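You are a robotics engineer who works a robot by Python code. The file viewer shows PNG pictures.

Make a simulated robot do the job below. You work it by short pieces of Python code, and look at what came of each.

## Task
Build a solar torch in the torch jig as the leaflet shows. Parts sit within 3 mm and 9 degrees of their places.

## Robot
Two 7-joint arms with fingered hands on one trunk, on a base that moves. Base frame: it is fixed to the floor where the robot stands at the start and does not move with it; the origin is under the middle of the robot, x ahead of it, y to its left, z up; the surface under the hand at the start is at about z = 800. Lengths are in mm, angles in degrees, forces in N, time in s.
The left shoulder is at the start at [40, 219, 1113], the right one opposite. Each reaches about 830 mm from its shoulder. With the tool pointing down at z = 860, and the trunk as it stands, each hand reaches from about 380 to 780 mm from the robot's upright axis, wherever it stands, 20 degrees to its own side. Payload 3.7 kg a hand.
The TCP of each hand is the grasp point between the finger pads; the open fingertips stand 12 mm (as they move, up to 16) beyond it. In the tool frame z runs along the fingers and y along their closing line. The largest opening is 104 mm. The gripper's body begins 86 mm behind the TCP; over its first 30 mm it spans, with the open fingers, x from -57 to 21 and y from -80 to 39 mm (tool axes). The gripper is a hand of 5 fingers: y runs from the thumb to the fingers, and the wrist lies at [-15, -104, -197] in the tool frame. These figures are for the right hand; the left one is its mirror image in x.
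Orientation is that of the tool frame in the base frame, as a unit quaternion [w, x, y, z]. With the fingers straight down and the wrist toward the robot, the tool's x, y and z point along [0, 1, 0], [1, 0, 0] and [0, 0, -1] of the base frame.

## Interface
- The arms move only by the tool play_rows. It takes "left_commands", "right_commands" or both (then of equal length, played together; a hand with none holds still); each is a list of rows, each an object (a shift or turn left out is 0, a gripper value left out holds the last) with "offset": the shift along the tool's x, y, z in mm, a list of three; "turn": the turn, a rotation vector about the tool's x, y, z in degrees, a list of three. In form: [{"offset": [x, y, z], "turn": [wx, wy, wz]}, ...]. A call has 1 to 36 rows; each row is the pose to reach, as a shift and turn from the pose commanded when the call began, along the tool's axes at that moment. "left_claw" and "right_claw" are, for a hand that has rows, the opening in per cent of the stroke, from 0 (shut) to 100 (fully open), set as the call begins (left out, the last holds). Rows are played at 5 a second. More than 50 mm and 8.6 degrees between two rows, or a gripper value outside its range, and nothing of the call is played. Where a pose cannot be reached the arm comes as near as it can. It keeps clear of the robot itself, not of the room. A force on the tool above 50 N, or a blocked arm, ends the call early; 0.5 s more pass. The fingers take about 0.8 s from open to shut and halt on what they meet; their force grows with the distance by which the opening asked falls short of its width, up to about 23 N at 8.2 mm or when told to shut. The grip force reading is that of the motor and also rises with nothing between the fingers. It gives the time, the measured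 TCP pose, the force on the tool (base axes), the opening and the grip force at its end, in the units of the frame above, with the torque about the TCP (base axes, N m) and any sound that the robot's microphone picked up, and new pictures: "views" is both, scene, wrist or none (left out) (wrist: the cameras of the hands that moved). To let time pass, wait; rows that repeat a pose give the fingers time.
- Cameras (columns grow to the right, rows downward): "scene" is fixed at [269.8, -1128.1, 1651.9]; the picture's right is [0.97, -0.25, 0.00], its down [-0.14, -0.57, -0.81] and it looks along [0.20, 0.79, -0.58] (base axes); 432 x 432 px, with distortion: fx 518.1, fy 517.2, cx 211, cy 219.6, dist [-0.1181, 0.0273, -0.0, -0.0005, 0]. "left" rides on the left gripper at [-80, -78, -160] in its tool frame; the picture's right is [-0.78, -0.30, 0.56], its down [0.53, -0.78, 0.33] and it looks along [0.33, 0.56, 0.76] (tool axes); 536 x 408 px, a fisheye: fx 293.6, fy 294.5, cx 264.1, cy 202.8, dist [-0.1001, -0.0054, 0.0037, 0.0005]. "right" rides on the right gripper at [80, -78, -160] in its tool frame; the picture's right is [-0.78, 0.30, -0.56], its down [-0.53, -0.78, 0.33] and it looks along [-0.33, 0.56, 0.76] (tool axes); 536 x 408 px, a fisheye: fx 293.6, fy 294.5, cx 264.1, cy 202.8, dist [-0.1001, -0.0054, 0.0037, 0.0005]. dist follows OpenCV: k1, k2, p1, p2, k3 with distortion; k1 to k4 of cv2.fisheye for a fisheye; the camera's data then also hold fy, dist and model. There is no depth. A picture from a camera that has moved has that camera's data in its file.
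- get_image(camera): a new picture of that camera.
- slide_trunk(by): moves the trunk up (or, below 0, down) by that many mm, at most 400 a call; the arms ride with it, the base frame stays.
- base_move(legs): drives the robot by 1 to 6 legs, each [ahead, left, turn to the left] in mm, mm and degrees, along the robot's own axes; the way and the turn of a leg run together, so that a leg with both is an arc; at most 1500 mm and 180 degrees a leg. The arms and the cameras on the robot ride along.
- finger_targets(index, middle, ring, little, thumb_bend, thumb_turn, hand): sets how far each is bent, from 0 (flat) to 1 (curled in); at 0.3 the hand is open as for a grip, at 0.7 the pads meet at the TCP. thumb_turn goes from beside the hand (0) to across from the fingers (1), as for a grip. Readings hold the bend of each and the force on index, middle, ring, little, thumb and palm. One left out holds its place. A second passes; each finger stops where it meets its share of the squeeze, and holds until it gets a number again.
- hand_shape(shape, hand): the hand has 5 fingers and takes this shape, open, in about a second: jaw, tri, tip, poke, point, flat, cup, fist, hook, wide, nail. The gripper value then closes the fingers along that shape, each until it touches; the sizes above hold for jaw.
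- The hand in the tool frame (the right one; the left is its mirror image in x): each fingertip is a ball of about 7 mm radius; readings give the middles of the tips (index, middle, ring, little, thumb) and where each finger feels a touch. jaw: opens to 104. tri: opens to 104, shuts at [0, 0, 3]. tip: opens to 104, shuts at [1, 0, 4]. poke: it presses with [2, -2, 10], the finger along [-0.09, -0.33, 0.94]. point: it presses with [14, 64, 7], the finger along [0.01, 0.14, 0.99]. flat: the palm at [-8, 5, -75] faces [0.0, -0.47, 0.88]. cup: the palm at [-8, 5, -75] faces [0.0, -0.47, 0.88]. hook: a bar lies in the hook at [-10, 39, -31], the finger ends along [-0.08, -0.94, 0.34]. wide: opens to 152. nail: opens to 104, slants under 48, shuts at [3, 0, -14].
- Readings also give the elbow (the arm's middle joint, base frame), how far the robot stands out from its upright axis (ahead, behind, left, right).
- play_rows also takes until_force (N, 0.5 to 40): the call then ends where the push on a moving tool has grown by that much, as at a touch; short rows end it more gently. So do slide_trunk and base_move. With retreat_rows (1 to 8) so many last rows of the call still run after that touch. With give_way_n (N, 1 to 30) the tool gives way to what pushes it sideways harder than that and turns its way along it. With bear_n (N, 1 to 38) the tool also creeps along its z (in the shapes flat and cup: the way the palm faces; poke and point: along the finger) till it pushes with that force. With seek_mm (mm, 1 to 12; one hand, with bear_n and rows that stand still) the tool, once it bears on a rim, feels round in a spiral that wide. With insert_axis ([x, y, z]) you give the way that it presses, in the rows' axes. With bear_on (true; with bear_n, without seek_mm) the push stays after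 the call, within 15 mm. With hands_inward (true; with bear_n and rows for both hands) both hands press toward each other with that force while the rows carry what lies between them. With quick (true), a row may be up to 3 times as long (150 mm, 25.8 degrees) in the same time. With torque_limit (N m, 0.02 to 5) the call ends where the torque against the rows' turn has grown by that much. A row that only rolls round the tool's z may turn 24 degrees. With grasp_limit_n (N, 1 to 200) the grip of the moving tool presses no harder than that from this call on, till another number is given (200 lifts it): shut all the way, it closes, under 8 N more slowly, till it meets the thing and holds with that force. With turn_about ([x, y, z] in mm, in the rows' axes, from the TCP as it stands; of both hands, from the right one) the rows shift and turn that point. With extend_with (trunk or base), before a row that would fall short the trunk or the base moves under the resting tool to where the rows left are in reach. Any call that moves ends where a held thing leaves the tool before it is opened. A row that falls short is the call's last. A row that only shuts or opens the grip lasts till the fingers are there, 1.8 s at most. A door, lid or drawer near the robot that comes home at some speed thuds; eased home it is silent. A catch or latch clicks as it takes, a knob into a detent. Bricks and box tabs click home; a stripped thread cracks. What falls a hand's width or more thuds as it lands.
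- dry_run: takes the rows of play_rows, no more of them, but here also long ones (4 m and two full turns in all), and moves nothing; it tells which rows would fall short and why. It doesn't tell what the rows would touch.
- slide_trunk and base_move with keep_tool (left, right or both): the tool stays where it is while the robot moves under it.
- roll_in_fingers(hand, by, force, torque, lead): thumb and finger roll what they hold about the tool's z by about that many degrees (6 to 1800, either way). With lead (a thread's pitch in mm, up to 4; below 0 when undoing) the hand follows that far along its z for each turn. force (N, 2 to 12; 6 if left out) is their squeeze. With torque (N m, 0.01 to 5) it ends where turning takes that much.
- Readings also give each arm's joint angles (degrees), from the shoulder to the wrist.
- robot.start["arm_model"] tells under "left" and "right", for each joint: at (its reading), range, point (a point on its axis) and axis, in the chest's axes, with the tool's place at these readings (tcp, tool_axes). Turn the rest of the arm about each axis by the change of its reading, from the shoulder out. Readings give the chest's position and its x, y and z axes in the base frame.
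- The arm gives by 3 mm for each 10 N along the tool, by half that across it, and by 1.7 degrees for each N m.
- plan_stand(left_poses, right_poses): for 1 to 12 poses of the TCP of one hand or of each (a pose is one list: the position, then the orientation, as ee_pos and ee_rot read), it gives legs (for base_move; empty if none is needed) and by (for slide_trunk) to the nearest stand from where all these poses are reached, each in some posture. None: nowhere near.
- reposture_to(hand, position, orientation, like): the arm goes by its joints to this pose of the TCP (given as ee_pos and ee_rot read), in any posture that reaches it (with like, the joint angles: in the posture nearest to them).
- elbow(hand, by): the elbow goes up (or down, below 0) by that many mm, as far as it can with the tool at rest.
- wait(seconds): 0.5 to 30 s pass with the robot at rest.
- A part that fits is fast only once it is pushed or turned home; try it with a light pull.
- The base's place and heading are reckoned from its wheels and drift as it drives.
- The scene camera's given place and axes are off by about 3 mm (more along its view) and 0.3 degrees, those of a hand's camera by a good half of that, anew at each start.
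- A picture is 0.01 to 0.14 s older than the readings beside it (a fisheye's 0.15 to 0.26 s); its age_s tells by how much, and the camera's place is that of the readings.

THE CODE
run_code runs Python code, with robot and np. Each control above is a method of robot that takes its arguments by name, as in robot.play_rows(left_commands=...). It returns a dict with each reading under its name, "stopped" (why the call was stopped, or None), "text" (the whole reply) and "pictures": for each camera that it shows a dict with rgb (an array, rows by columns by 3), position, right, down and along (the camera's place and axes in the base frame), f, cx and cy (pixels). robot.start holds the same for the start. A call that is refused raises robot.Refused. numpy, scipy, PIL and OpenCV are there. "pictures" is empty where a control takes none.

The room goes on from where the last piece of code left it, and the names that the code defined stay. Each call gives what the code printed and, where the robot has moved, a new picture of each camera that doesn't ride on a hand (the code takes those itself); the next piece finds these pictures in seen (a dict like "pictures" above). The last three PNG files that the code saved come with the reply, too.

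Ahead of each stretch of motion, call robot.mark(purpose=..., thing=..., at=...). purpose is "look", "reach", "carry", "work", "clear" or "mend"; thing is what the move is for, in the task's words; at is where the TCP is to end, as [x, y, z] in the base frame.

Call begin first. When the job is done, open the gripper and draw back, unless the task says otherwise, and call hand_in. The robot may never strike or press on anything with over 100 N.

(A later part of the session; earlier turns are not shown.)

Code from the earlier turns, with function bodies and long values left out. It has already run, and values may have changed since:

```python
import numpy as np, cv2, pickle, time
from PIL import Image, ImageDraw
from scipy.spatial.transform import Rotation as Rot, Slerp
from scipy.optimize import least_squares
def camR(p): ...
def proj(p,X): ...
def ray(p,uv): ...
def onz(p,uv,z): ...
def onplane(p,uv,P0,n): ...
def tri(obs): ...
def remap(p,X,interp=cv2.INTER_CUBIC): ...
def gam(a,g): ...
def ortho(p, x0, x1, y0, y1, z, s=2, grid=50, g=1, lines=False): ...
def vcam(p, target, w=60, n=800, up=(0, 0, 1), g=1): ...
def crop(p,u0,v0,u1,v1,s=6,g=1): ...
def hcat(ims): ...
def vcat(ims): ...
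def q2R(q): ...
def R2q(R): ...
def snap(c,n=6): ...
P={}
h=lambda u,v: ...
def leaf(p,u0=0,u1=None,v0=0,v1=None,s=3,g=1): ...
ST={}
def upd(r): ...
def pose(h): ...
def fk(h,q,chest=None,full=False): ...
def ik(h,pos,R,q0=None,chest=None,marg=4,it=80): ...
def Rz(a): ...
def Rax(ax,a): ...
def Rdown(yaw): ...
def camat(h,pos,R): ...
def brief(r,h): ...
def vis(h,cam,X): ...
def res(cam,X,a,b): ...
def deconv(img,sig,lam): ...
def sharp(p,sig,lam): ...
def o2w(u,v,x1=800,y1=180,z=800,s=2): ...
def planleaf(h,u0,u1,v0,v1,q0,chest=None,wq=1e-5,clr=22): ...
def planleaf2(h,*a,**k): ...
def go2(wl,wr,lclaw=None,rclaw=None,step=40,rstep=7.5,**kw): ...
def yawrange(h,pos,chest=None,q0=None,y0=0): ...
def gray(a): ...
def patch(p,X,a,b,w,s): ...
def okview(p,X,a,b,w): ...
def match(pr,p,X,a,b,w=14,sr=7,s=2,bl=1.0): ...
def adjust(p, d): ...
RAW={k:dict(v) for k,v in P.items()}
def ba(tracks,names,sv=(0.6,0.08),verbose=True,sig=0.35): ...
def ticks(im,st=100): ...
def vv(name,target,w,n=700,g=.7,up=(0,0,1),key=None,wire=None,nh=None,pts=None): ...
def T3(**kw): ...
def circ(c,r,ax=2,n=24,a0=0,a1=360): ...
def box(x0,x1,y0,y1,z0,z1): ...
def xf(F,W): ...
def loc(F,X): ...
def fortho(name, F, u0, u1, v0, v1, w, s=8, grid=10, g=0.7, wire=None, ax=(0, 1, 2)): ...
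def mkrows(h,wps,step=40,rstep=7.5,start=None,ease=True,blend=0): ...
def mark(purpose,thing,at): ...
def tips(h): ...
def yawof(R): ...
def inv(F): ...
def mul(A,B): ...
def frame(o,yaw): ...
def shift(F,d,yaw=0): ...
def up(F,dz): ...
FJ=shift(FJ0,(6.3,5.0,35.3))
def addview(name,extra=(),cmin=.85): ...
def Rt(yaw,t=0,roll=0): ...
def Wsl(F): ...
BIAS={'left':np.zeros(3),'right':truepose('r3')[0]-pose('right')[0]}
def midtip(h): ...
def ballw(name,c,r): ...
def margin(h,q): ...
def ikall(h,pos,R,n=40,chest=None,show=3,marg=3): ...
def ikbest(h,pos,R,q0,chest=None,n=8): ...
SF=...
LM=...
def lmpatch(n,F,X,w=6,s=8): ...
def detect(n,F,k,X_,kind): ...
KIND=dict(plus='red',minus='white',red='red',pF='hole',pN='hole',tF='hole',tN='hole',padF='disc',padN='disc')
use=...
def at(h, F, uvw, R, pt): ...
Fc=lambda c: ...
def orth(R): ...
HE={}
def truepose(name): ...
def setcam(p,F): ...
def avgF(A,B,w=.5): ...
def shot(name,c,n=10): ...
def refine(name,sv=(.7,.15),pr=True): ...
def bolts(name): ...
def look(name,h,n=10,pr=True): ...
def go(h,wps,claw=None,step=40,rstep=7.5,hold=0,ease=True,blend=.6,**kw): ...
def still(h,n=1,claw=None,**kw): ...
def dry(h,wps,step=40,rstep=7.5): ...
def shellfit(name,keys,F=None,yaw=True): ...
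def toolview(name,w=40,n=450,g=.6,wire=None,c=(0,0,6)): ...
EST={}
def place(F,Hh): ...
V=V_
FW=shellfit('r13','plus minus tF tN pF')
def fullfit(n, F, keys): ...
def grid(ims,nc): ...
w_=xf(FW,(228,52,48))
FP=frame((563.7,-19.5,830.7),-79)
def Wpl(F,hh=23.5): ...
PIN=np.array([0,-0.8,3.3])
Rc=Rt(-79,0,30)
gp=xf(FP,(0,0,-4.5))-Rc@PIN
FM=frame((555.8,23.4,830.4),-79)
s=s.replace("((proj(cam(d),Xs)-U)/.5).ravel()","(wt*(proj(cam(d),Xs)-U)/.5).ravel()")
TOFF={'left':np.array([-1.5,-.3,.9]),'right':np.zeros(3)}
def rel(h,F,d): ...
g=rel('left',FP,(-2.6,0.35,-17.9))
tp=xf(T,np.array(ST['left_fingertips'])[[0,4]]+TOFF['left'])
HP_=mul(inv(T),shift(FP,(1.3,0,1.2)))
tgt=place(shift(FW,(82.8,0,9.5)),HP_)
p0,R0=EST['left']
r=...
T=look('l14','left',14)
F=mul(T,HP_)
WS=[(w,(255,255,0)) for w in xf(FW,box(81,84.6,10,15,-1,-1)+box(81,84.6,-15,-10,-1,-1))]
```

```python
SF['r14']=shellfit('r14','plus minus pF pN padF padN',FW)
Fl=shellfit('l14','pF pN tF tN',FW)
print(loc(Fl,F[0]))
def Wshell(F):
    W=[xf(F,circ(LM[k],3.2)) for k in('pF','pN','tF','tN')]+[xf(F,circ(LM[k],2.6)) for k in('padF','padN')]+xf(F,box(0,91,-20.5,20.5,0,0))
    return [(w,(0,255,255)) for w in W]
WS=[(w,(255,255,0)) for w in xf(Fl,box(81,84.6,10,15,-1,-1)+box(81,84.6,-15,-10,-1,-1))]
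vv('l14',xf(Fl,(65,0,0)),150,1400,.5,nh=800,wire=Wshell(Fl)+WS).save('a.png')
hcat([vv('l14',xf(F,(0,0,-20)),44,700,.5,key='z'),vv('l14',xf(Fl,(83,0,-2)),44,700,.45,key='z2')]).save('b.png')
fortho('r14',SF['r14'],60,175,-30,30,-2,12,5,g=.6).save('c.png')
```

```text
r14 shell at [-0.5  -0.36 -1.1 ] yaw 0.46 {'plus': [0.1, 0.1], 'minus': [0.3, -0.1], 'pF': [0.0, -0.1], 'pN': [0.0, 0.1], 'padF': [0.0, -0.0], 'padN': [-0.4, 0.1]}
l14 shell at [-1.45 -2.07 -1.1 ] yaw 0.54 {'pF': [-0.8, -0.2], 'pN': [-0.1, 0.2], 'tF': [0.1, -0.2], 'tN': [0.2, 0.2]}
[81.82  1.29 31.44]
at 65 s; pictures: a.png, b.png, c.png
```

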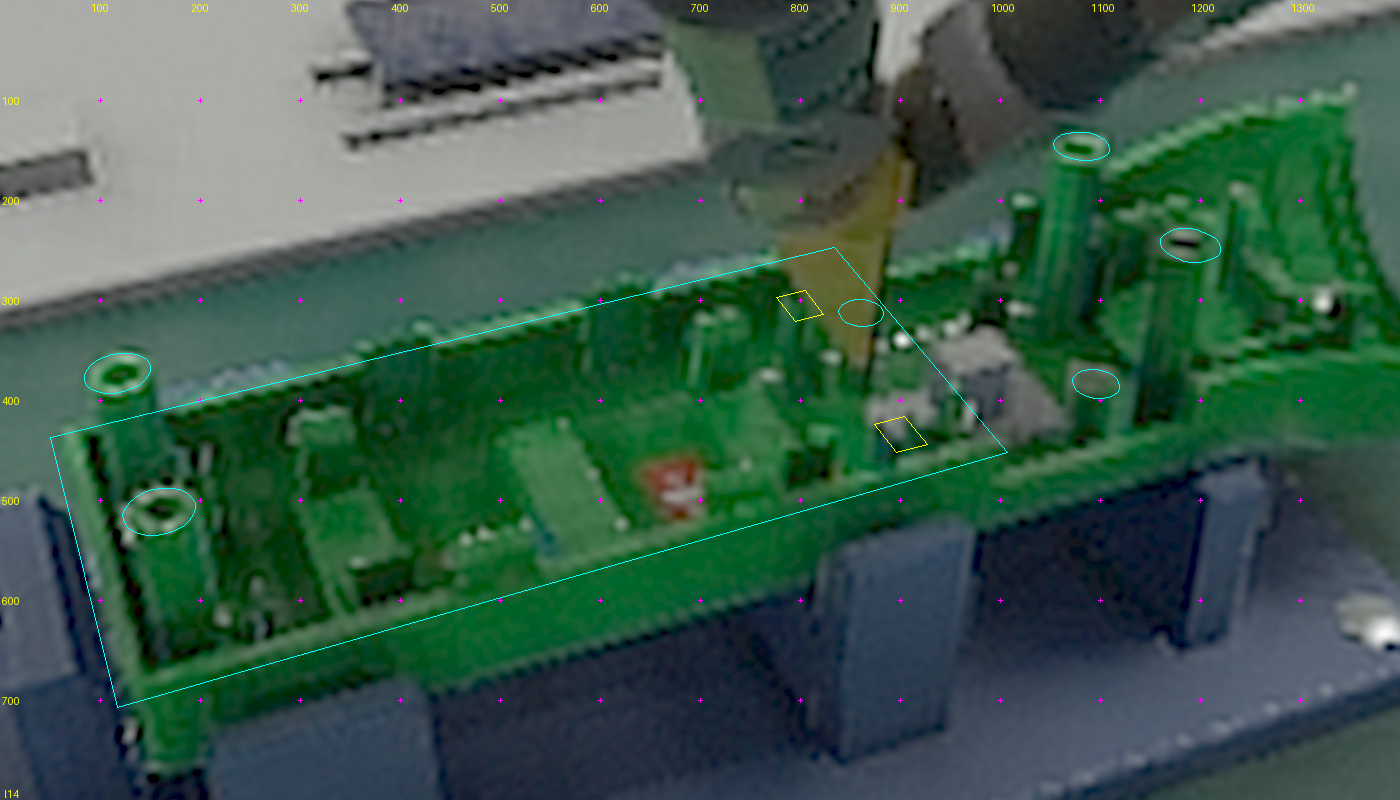

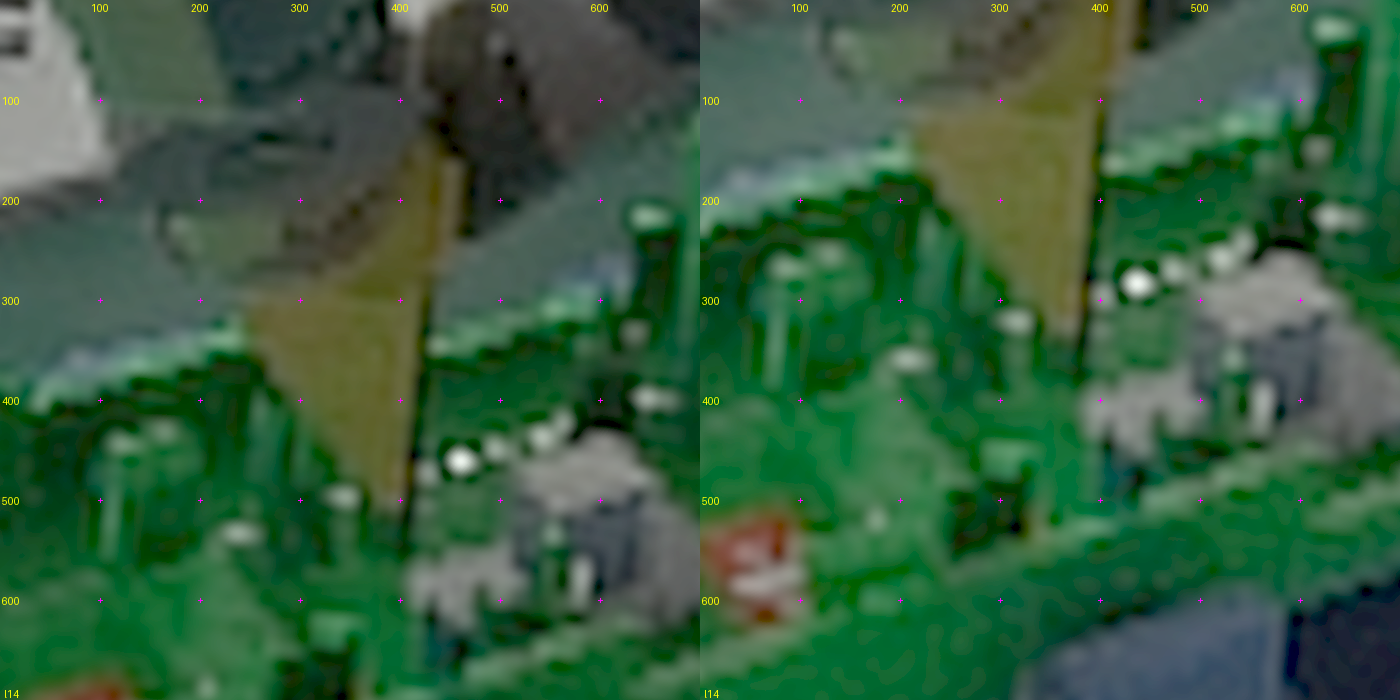

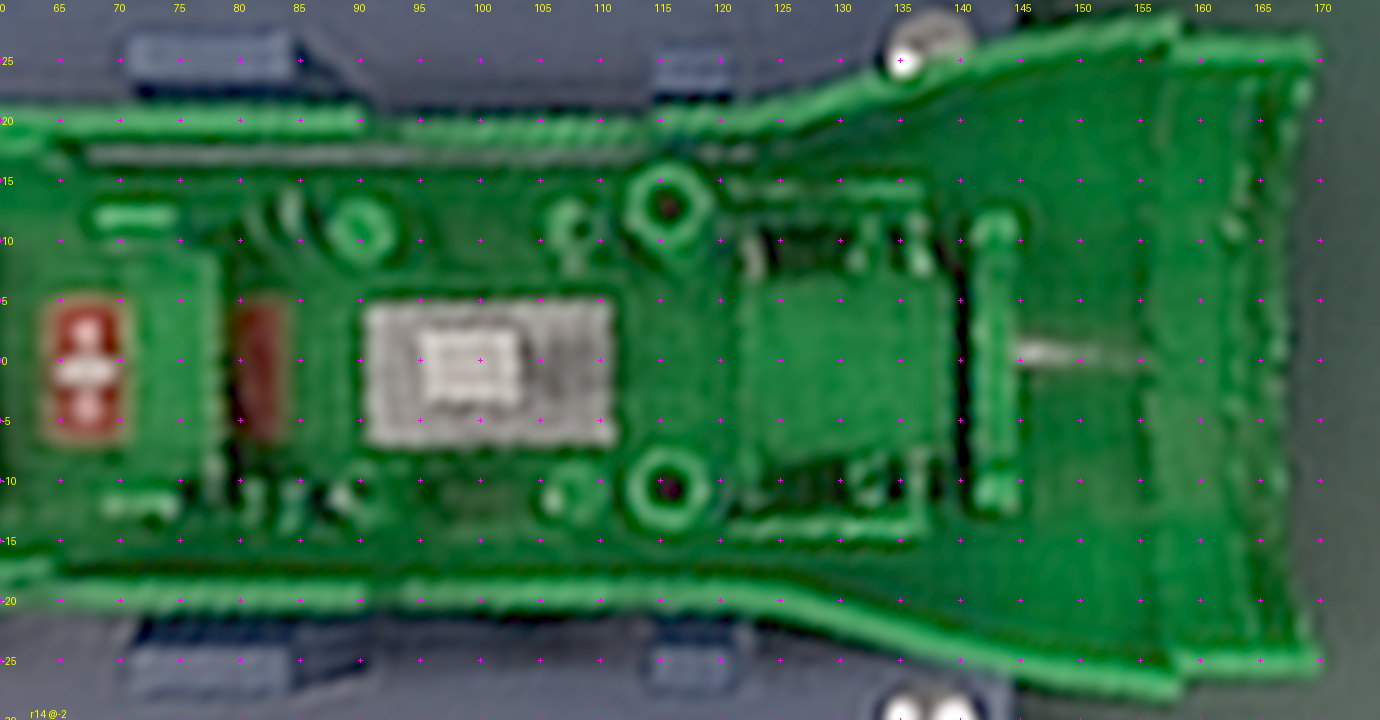

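```python
use.update({'l8':'plus minus pF pN tF padF','l10':'plus minus pF pN tF padF','r9':use['r7'],'r10':'plus minus tF tN','r13':use['r7'],'r14':'plus minus pF pN padF padN','l14':'pF pN tF tN','l12':'tF tN','r8':'plus minus padF padN'})
SF['l14']=Fl; SF['l12']=shellfit('l12','tF tN',FW,yaw=False)
for n in['l2','l3']: SF[n]=fullfit(n,SF[n],use[n])
SOB={n:{k:proj(P[n],xf(SF[n],np.array(LM[k])+[*detect(n,SF[n],k,LM[k],KIND[k]),0])) for k in ks.split()} for n,ks in use.items()}
groups={'T':['l1','l2'],'l3':['l3'],'l4':['l4'],'l5':['l5'],'A':['l7','l8','l10'],'B':['r7'],'C':['r8'],'D':['r9','r10'],'E':['r13','r14','l14','l12']}
gk=list(groups); vn=[n for g in gk for n in groups[g]]; G0={g:SF[groups[g][0]] for g in gk}
def model(m):
    return dict(plus=(63.1+m[0],0,-13.8+m[1]),minus=(37.1+m[2],0,-13.8+m[1]),red=(78.4+m[3],0,-13.8+m[1]),pF=(117.4,11+m[4],13+m[5]),pN=(117.4,-11-m[4],13+m[5]),tF=(7.7+m[6],11+m[7],13+m[5]),tN=(7.7+m[6],-11-m[7],13+m[5]),padF=(90+m[8],11+m[9],-3+m[10]),padN=(108+m[11],-11-m[9],-3+m[10]))
def dF(F,d,c=(90,0,0)): c=np.array(c,float); return mul(mul(F,(c+d[:3],Rot.from_rotvec(d[3:],degrees=True).as_matrix())),(-c,np.eye(3)))
def dcam(n,d):
    h=P[n]['cam']; return setcam(P[n],mul(dF(truepose(n),d,(0,0,0)),HE[h]))
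def f(x):
    M=model(x[:12]); r=[x[:12]/3]
    for i,g in enumerate(gk):
        d=x[13+6*i:][:6].copy(); jig=g in'ABCDE'
        r.append(d/([3,3,.05,.4,.15,1] if jig else [3,3,3,2,2,2]))
        if jig: d[2]+=x[12]
        F=dF(G0[g],d)
        for n in groups[g]:
            e=x[13+6*len(gk)+6*vn.index(n):][:6]; r.append(e/[.6,.6,.6,.08,.08,.08]); c=dcam(n,e)
            r.append(((proj(c,xf(F,np.array([M[k] for k in SOB[n]])))-np.array(list(SOB[n].values())))/.3).ravel())
    return np.concatenate(r+[[x[12]/3]])
o=least_squares(f,np.zeros(13+6*len(gk)+6*len(vn)),loss='soft_l1'); x=o.x
print(o.cost,{k:np.round(v,2).tolist() for k,v in model(x[:12]).items()},'dz',x[12])
for i,g in enumerate(gk): print(g,x[13+6*i:][:6])
for n in vn: print(n,x[13+6*len(gk)+6*vn.index(n):][:6])
```

```text
l12 shell at [-2.76 -0.99 -1.1 ] yaw 0.47 {'tF': [0.0, -0.2], 'tN': [0.1, 0.2]}
23.790505435574076 {'plus': [62.93, 0.0, -13.7], 'minus': [36.92, 0.0, -13.7], 'red': [78.4, 0.0, -13.7], 'pF': [117.4, 10.96, 12.59], 'pN': [117.4, -10.96, 12.59], 'tF': [7.12, 10.93, 12.59], 'tN': [7.12, -10.93, 12.59], 'padF': [89.87, 11.03, -3.12], 'padN': [107.78, -11.03, -3.12]} dz -0.5684773812914671
T [ 0.52 -0.37  0.95 -0.14 -0.32 -0.14]
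l3 [ 0.1   0.01  0.13 -0.17 -0.3   0.01]
l4 [ 0.06  0.17 -0.24 -0.13 -0.07  0.09]
l5 [-0.05  0.38 -0.68 -0.18  0.07  0.15]
A [ 0.21  0.22 -0.   -0.03  0.01  0.04]
B [ 0.35 -0.19  0.    0.04 -0.01 -0.  ]
C [ 0.27 -0.27  0.    0.02  0.02 -0.17]
D [ 0.3  -0.19  0.   -0.    0.   -0.01]
E [ 0.5  -0.21 -0.   -0.02 -0.03  0.03]
l1 [ 0.16  0.14 -0.05  0.02  0.01  0.  ]
l2 [-0.06 -0.01  0.25 -0.01 -0.    0.01]
l3 [ 0.   -0.    0.01 -0.    0.    0.  ]
l4 [ 0.   -0.01 -0.01 -0.    0.    0.  ]
l5 [-0.   -0.01 -0.03 -0.   -0.    0.  ]
l7 [-0.06 -0.02  0.07 -0.   -0.   -0.01]
l8 [ 0.21  0.1   0.05 -0.    0.    0.01]
l10 [-0.13 -0.09 -0.16  0.   -0.    0.  ]
r7 [ 0.01 -0.03  0.33  0.   -0.   -0.  ]
r8 [ 0.01 -0.02  0.12 -0.01 -0.   -0.  ]
r9 [ 0.07 -0.08  0.2  -0.   -0.    0.  ]
r10 [-0.07  0.06  0.05 -0.    0.   -0.  ]
r13 [ 0.09  0.05 -0.06  0.   -0.   -0.  ]
r14 [-0.01 -0.16 -0.29  0.01  0.02 -0.01]
l14 [ 0.05 -0.06 -0.22 -0.01  0.01  0.  ]
l12 [ 0.18 -0.01 -0.02 -0.   -0.   -0.  ]
at 65 s; pictures: none, as the robot has not moved
```

```python
LM.update(model(x[:12]))
for i,g in enumerate(gk):
    d=x[13+6*i:][:6].copy()
    if g in'ABCDE': d[2]+=x[12]
    for n in groups[g]:
        SF[n]=dF(G0[g],d); P[n]=dcam(n,x[13+6*len(gk)+6*vn.index(n):][:6])
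FW=SF['r14']; FW=(FW[0],Rz(yawof(FW[1])-90)); print(loc(FJ,FW[0]),yawof(FW[1])-yawof(FJ[1]))
def fitpart(F0,obs,sp,sr,c=(0,0,0),extra=None):
    # obs: (view, model point, uv)
    def f(d):
        F=dF(F0,d,c); r=[(proj(V[k],xf(F,np.array(X_,float)))-np.array(uv))/(V[k]['f']/np.linalg.norm(F[0]-V[k]['position'])*.3) for k,X_,uv in obs]
        return np.r_[np.concatenate(r),d[:3]/sp,d[3:]/sr,[] if extra is None else extra(F)]
    o=least_squares(f,np.zeros(6)); print('fit',o.x,'res',np.round(o.fun[:2*len(obs)]*.3,1)); return dF(F0,o.x,c)
T=truepose('l14'); EST['left']=T; F=mul(T,HP_)
vv('l14',xf(F,(0,0,-20)),44,700,.5,key='zz')
Fp=fitpart(F,[('z',(-.4,-12,0),(441,165)),('z',(-.4,-12,-23.5),(396,545)),('z',(-.4,12,-23.5),(243,343))],np.array([.7,.6,.6]),np.array([4,8,6]),c=(0,0,-6))
print('top',loc(FW,Fp[0]),'bottom',loc(FW,xf(Fp,np.array([[0,-12,-23.5],[0,12,-23.5]]))),Rot.from_matrix(FW[1].T@Fp[1]).as_rotvec(degrees=True))
WS=[(w,(255,255,0)) for w in xf(FW,box(81.1,84.4,9.5,14.5,-1.5,-1.5)+box(81.1,84.4,-14.5,-9.5,-1.5,-1.5))]
hcat([vv('l14',xf(Fp,(0,0,-20)),44,700,.5,key='zz',wire=Wpl(Fp)+WS+Wshell(FW)),vv('l13',xf(FP,(0,0,-12)),44,700,.7,key='z13',wire=Wpl(mul(truepose('l13'),mul(inv(T),Fp))))]).save('a.png')
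```

```text
[-0.64 -1.19 -1.72] 0.5011260826794111
fit [-0.44 -0.99 -0.93 -4.21  8.59 -3.97] res [ 0.   0.4 -0.1 -0.9  0.   0.2]
top [81.4  -0.83 31.26] bottom [[ 76.96 -14.33   9.02]
 [ 78.6    9.54   7.16]] [-4.14  8.72 -4.24]
at 65 s; pictures: a.png
```

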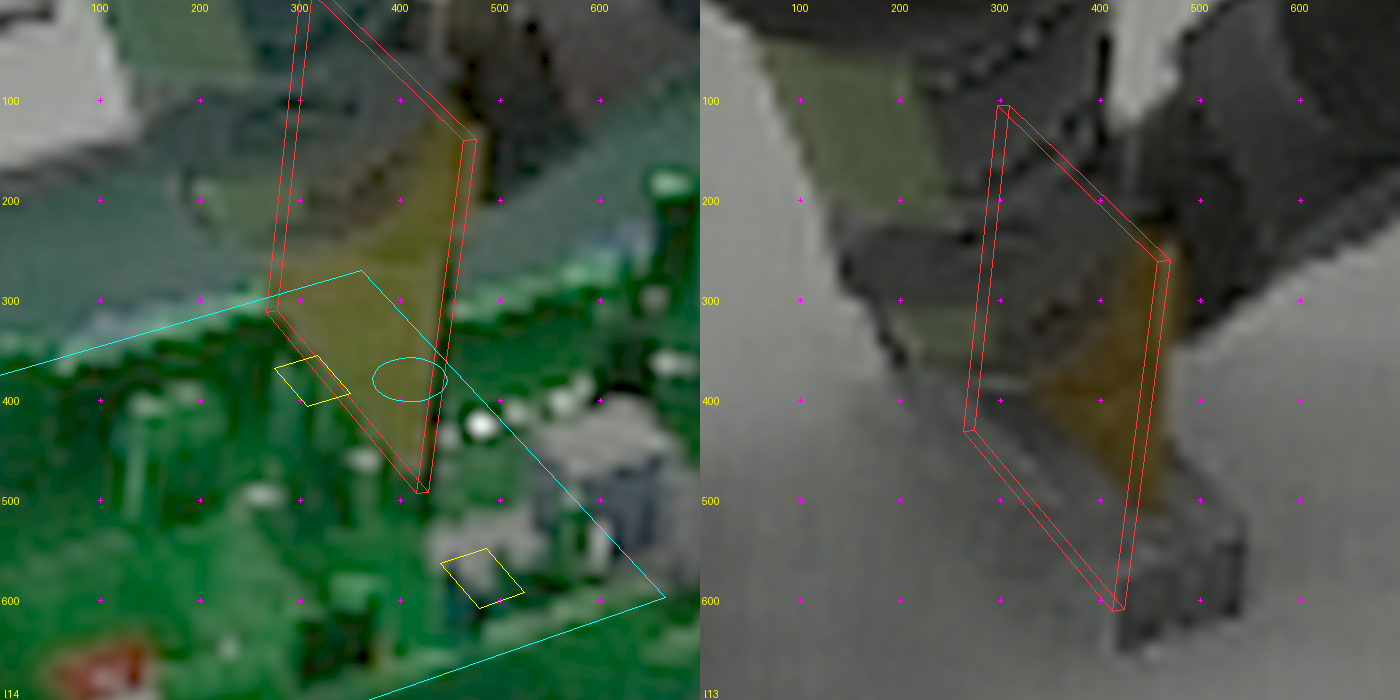

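```python
shot('s3','scene',10); shot('l14b','left',30); P['l14']['rgb']=deconv((P['l14b']['rgbf']*30+RAW['l14']['rgbf']*14)/44,.7,.003)
Fq=fitpart(F,[('z',(-.4,-12,0),(441,165)),('z',(-.4,-12,-25),(396,545)),('z',(-.4,12,-25),(243,343))],np.array([.7,.6,.6]),np.array([4,8,6]),c=(0,0,-6))
hcat([vv('s3',xf(Fp,(0,0,-15)),60,466,.6,wire=Wpl(Fp)+Wshell(FW)),vv('s3',xf(Fp,(0,0,-15)),60,466,.6),vv('s2',xf(FP,(0,0,-15)),60,466,.6,wire=Wpl(FP))]).save('a.png')
im=vv('l14',xf(F,(0,0,-20)),44,700,.5,key='z3'); a=V['z3']['rgb'].astype(float)
hcat([im,ticks(Image.fromarray(np.clip((a[...,0]-a[...,2])*3+60,0,255).astype(np.uint8)).convert('RGB'))]).save('b.png')
```

```text
fit [-0.19 -0.48 -0.45 -2.22  7.05 -3.53] res [ 0.   0.2 -0.  -0.4 -0.   0.1]
at 65 s; pictures: a.png, b.png
```

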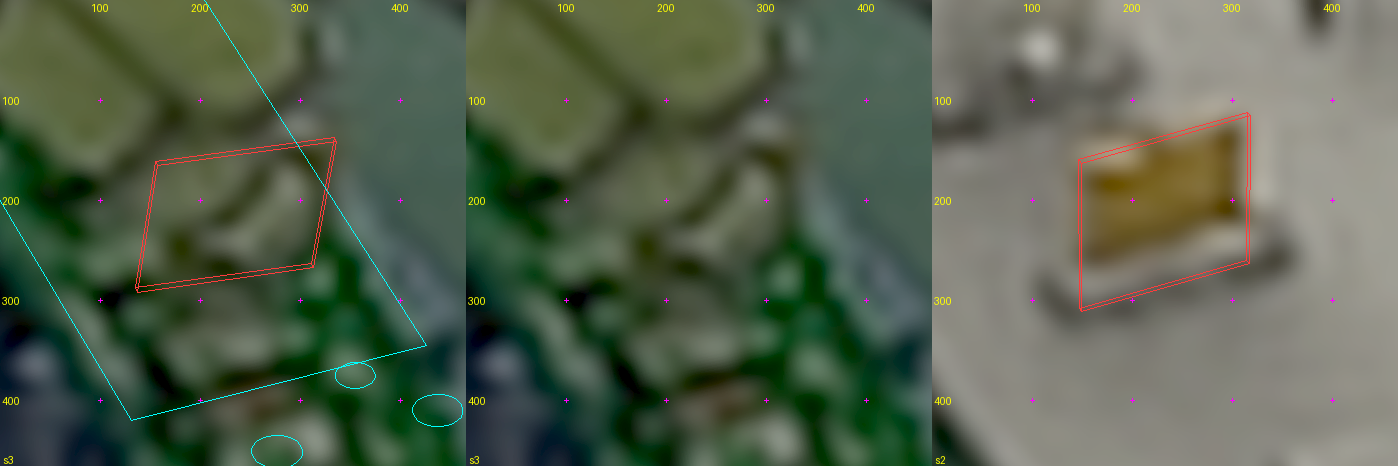

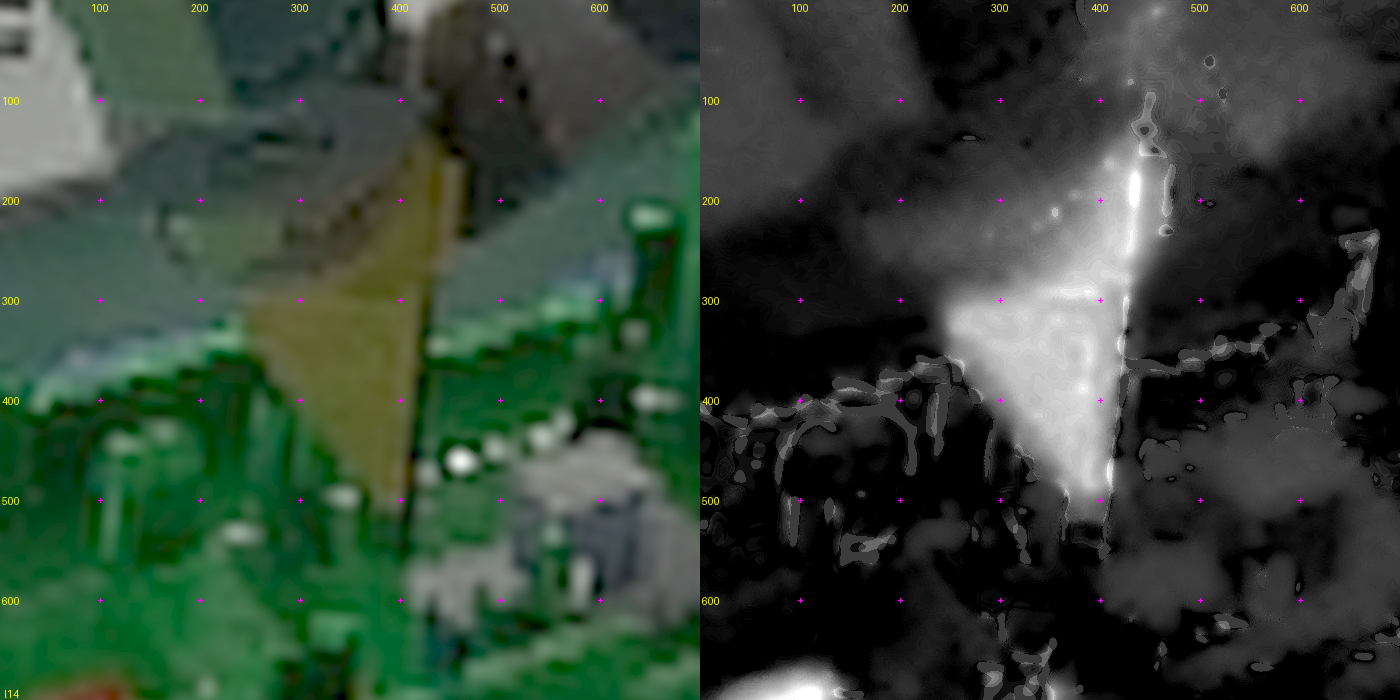

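```python
def Wpl(F,hh=24): return xf(F,box(-.4,.4,-12,12,-hh,0))
Fp=fitpart(F,[('z',(-.4,-12,0),(442,163)),('z',(-.4,-12,-24),(399,527)),('z',(-.4,12,-24),(243,337))],np.array([.7,.6,.6]),np.array([2.5,8,6]),c=(0,0,-6))
HP_=mul(inv(T),Fp)
tgt=place(shift(FW,(82.75,0,10.2)),HP_)
r=go('left',[(tgt[0]+[0,0,20],tgt[1],4),(tgt[0]+[0,0,14.5],tgt[1],4)],rstep=3,hold=1,blend=.3)
T=look('l15','left',20); Fl=shellfit('l15','pF pN tF tN',FW,yaw=False); F=mul(T,HP_)
print('top',loc(Fl,F[0]),'bottom',loc(Fl,xf(F,np.array([[0,-12,-24],[0,12,-24]]))))
def Wslot(Fl,u): return [(w,(255,255,0)) for w in xf(Fl,box(u-1.65,u+1.65,9.5,14.5,-1.5,-1.5)+box(u-1.65,u+1.65,-14.5,-9.5,-1.5,-1.5))]
hcat([vv('l15',xf(F,(0,0,-20)),44,700,.5,key='zz',wire=Wpl(F)+Wslot(Fl,82.75)+Wshell(Fl)),vv('l15',xf(F,(0,0,-20)),44,700,.5,key='z')]).save('a.png')
```

```text
fit [-0.2  -0.41 -0.5  -2.93  7.26 -2.99] res [-0.   0.1  0.  -0.2 -0.  -0.1]
[66.3] stop=None pos=[454.2, -171.8, 865.7] F=[-0.4, 0.8, 0.1] T=[0.03, 0.01, 0.01] gap=0.2 gf=8.8 ff=[9.1, 0.1, 0.0, 0.0, 9.2, 0.0]
    left joints allow a turn about the tool's z of: [30.0, -90.0]
l15 32 before 0.29 after 0.22 [ 0.98  0.44 -0.22  0.02 -0.06 -0.05]
  true [ 454.82 -172.11  866.58] bias [ 0.62 -0.31  0.88] yaw -76.0 bolts 2
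l15 shell at [-0.54 -0.67 -1.72] yaw 0.50 {'pF': [0.1, -0.1], 'pN': [-0.1, -0.0], 'tF': [0.1, 0.1], 'tN': [0.0, -0.0]}
top [82.26  0.51 24.5 ] bottom [[ 82.27 -11.51   0.51]
 [ 82.21  12.48   0.48]]
at 66 s; pictures: scene, a.png
```

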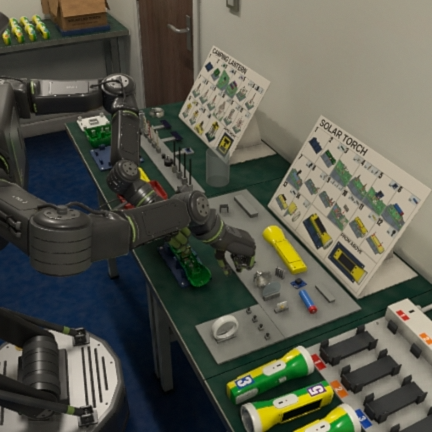

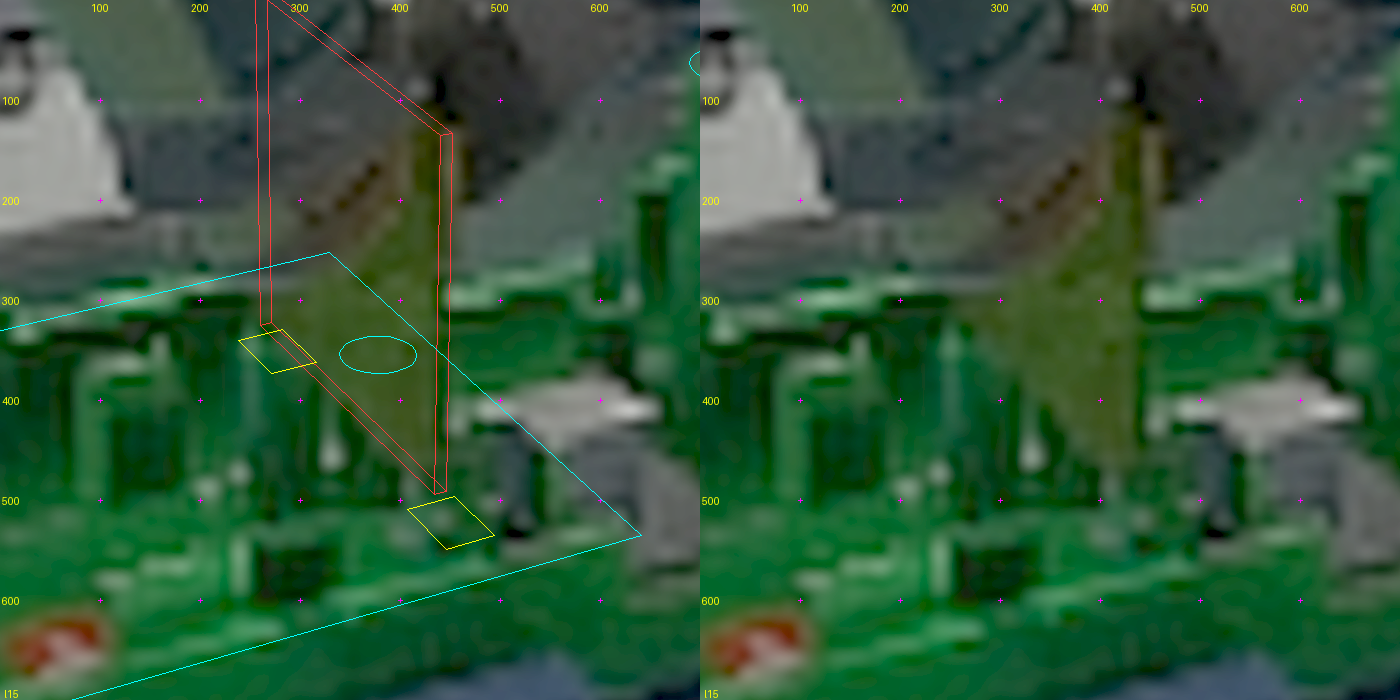

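```python
tgt=place(shift(Fl,(82.75,0.1,10.2)),HP_); tgt=(tgt[0],T[1])
r=go('left',[(tgt[0]+[0,0,13.6],tgt[1],1),(tgt[0]+[0,0,8],tgt[1],1.5),(tgt[0]+[0,0,-2],tgt[1],2.5)],ease=False,blend=0,until_force=3)
print(r['left_fingertips'][0],r['left_fingertips'][4],r.get('left_touch'))
T=look('l16','left',16); Fl=shellfit('l16','pF pN tF tN',Fl,yaw=False); F=mul(T,HP_)
print('top',loc(Fl,F[0]),'bottom',loc(Fl,xf(F,np.array([[0,-12,-24],[0,12,-24]]))))
hcat([vv('l16',xf(F,(0,0,-14)),50,700,.5,key='zz',wire=Wpl(F)+Wslot(Fl,82.75)+Wshell(Fl)),vv('l16',xf(F,(0,0,-14)),50,700,.5,key='z')]).save('a.png')
```

```text
[69.0] stop=stopped in row 9 (left hand): the force on the tool changed by as much as was asked; the commanded pose now lies on the row's line, as far along as the tool got pos=[452.5, -172.6, 849.5] F=[0.0, 0.1, 1.0] T=[-0.02, 0.02, 0.01] gap=0.2 gf=8.9 ff=[8.4, 0.0, 0.0, 0.0, 8.7, 0.1]
    left joints allow a turn about the tool's z of: [30.0, -10.0] | stopped in row 9 (left hand): the force on the tool changed by as much as was asked; the commanded pose now lies on the row's line, as far along as the tool got
[-1.2, 7.4, 4.7] [-0.3, -3.4, 2.7] [[-0.7, 2.0, 4.5], None, None, None, [-1.0, 1.2, 2.7]]
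l16 22 before 0.75 after 0.17 [ 0.22  0.14 -0.25 -0.01  0.11  0.04]
  true [ 452.3  -172.59  850.07] bias [-0.2   0.01  0.57] yaw -76.1 bolts 0
l16 shell at [ 0.58  2.74 -1.72] yaw 0.50 {'pF': [1.5, 2.0], 'pN': [-0.9, 1.9], 'tF': [-0.9, 2.2], 'tN': [1.0, -2.2]}
top [81.1  -5.46  7.98] bottom [[ 81.07 -17.42 -16.04]
 [ 81.03   6.58 -16.  ]]
at 69 s; pictures: scene, a.png
```

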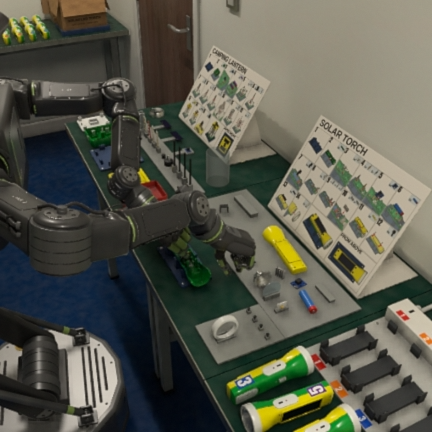

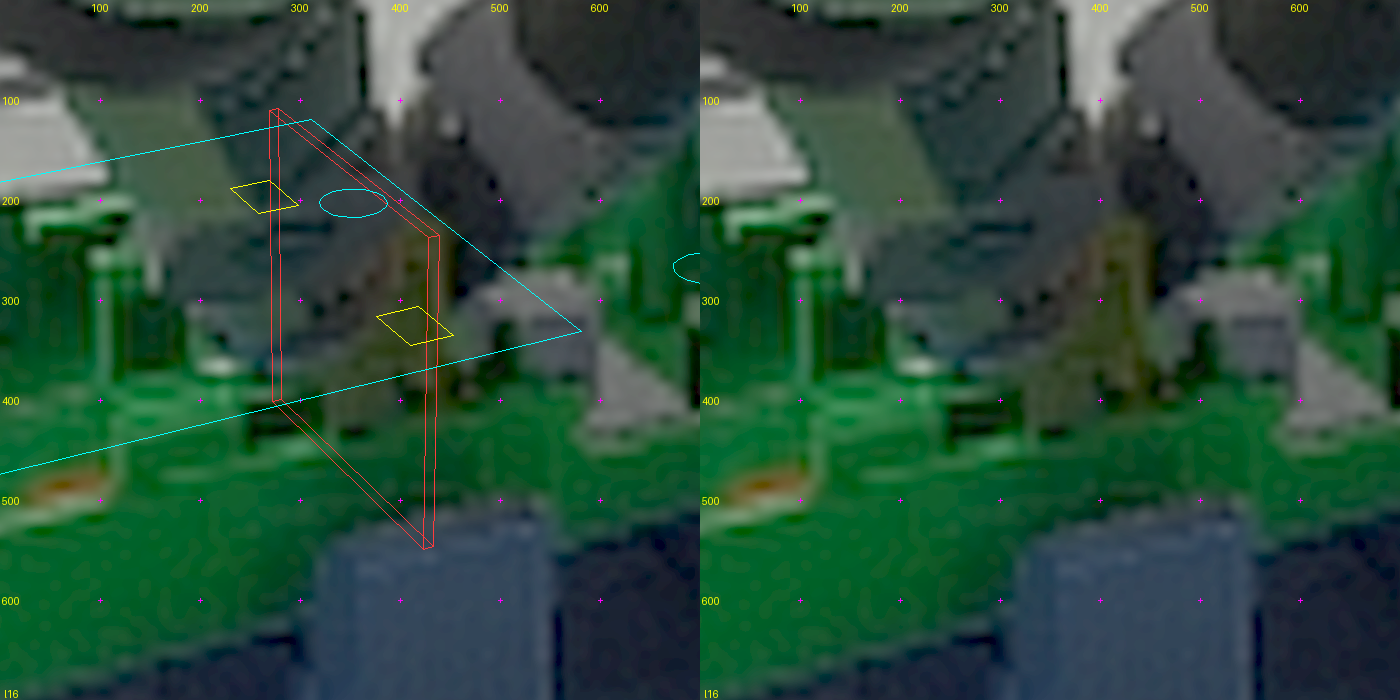

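```python
s=open('lib7.py').read()
s=s.replace("""    if r['stopped'] or 'bear_n' in kw or 'give_way_n' in kw: EST[h]=pose(h)
    else:""","""    if r['stopped'] or 'bear_n' in kw or 'give_way_n' in kw:
        p0,R0=EST[h]; m=pose(h)[0]+BIAS[h]; pts=np.array([p0]+[p0+R0@np.array(w['offset']) for w in rows])
        tt=np.linspace(0,len(pts)-1,400); D=np.stack([np.interp(tt,np.arange(len(pts)),pts[:,j]) for j in range(3)],1); k=np.linalg.norm(D-m,axis=1).argmin()
        EST[h]=((D[k]*.75+m*.25) if 'bear_n' not in kw and 'give_way_n' not in kw else m,avgF(pose(h),(m,R0@Rot.from_rotvec(rows[min(len(rows)-1,max(0,int(round(tt[k]))-1))]['turn'],degrees=True).as_matrix()),.6)[1])
    else:""")
s=s.replace("""    if r['stopped'] or 'bear_n' in kw or 'give_way_n' in kw: EST[h]=pose(h)
    return r""","""    if r['stopped'] or 'bear_n' in kw or 'give_way_n' in kw: EST[h]=(pose(h)[0]+BIAS[h],avgF(pose(h),EST[h])[1])
    return r""")
open('lib7.py','w').write(s); exec(s)
Fl=shellfit('l15','pF pN tF tN',FW,yaw=False)
EST['left']=(np.r_[tgt[0][:2],850.2],tgt[1]); BIAS['left']=EST['left'][0]-pose('left')[0]
mark('work','brass battery contact',EST['left'][0]+[0,0,-2])
r=go('left',[rel('left',FW,(0,0,-4.5))],step=1,ease=False,blend=0,until_force=7)
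print(r['left_fingertips'][0],r['left_fingertips'][4],r.get('left_touch'),EST['left'][0])
```

```text
l15 shell at [-0.54 -0.67 -1.72] yaw 0.50 {'pF': [0.1, -0.1], 'pN': [-0.1, -0.0], 'tF': [0.1, 0.1], 'tN': [0.0, -0.0]}
[70.4] stop=None pos=[451.2, -172.0, 848.6] F=[-0.4, 1.5, 8.5] T=[0.04, -0.03, -0.01] gap=0.2 gf=8.5 ff=[8.7, 0.1, 0.0, 0.0, 10.3, 0.0]
    left joints allow a turn about the tool's z of: [30.0, -10.0]
[-1.2, 7.4, 4.7] [-0.2, -2.7, 2.0] [[-1.1, 2.6, 4.2], None, None, None, [0.1, 2.0, 4.6]] [ 454.12 -172.59  846.05]
at 70 s; pictures: scene
```

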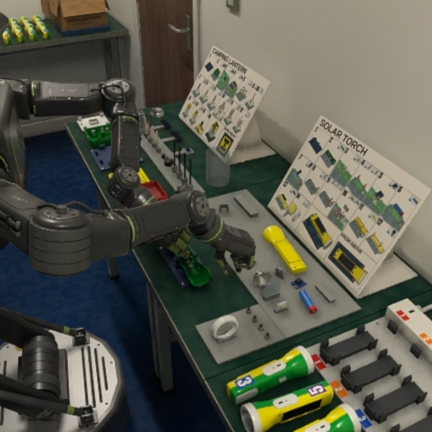

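```python
mark('clear','brass battery contact',EST['left'][0]+[0,0,40])
r=go('left',[rel('left',FW,(0,0,3.6))],step=4,ease=False)
r=still('left',1,claw=13)
FM=frame((556.0,23.0,830.4),-79)
PIN=np.array([-0.3,0.4,3.6])+TOFF['left']
gp=xf(FM,(0,0,-3.2))-Rc@PIN
p0,R0=EST['left']
r=go('left',[(p0+[0,0,12],R0,6),(p0+[0,0,36],R0,14)],blend=.3,hold=1)
T=look('l17','left',10)
hcat([vv('l17',xf(FW,(83,0,0)),60,700,.5,key='zz',wire=Wpl(shift(FW,(82.75,0,8.5)),22)+Wshell(FW)),vv('l17',xf(FW,(14,0,-3)),45,700,.45,key='z')]).save('a.png')
mark('reach','steel spring contact',gp)
r=go('left',[(gp+[-25,-35,60],Rc),(gp+[0,0,18],Rc,18)],hold=1)
T=look('l18','left',16); look('r16','right',14)
tp=xf(T,np.array(ST['left_fingertips'])[[0,4]]+TOFF['left']); print(loc(FM,tp))
hcat([vv('l18',xf(FM,(0,0,-3)),60,700,.9,wire=Wpl(FM)+[ballw('l18',c,7) for c in tp]),vv('l18',xf(FM,(0,0,-10)),40,700,1,key='x').point(lambda v:min(255,max(0,(v-50)*2.5)))]).save('b.png')
FW=shellfit('r16','plus minus pF pN padF padN',FW)
fortho('r16',FW,0,175,-30,30,-2,8,10,g=.6,wire=Wpl(shift(FW,(82.75,0,8.5)),22)).save('c.png')
```

```text
[71.1] stop=None pos=[452.3, -171.8, 850.3] F=[0.0, 0.0, 3.6] T=[-0.01, -0.04, -0.03] gap=0.2 gf=9.4 ff=[8.9, 0.1, 0.0, 0.0, 9.2, 0.1]
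    left joints allow a turn about the tool's z of: [30.0, -10.0]
[73.2] stop=None pos=[452.7, -171.4, 850.5] F=[-0.4, 0.7, 0.6] T=[0.0, 0.0, 0.04] gap=14.6 gf=0.1 ff=[0.0, 0.1, 0.0, 0.0, 0.1, 0.1]
    left joints allow a turn about the tool's z of: [30.0, -10.0]
   tips [-0.7, 13.3, 3.8] [-0.1, -15.0, 2.7] touch None meanF [-0.09, 0.03, 0.29]
[74.6] stop=None pos=[451.7, -170.1, 884.0] F=[0.0, 0.1, -0.1] T=[0.0, 0.01, -0.01] gap=14.6 gf=0.1 ff=[0.0, 0.1, 0.0, 0.1, 0.1, 0.1]
    left joints allow a turn about the tool's z of: [30.0, -100.0]
l17 37 before 0.25 after 0.17 [ 0.83  0.86  0.93  0.04 -0.02 -0.03]
  true [ 453.99 -172.07  884.59] bias [ 2.29 -1.97  0.59] yaw -76.0 bolts 2
[76.7] stop=None pos=[555.3, 24.9, 851.2] F=[0.3, -0.1, 0.3] T=[-0.01, 0.0, 0.03] gap=14.6 gf=0.0 ff=[0.0, 0.1, 0.1, 0.0, 0.1, 0.0]
    left joints allow a turn about the tool's z of: [10.0, -30.0]
l18 1 before 2.50 after 0.80 [ 0.51  1.58 -0.33 -0.05  0.08  0.11]
  true [555.26  22.36 851.02] bias [-0.04 -2.54 -0.18] yaw -79.2 bolts 0
r16 64 before 0.41 after 0.15 [-0.47 -0.   -0.24 -0.01  0.04  0.02]
  true [ 535.32 -305.19  891.5 ] bias [ 1.12 -1.29  0.7 ] yaw 4.8 bolts 1
[[ 13.49  -0.42  15.45]
 [-14.81  -0.38  16.7 ]]
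r16 shell at [-0.9  -0.16 -1.72] yaw 0.62 {'plus': [0.1, 0.1], 'minus': [0.2, -0.0], 'pF': [0.0, -0.0], 'pN': [0.0, -0.0], 'padF': [-0.1, -0.5], 'padN': [-0.1, 0.2]}
at 77 s; pictures: scene, a.png, b.png, c.png
```

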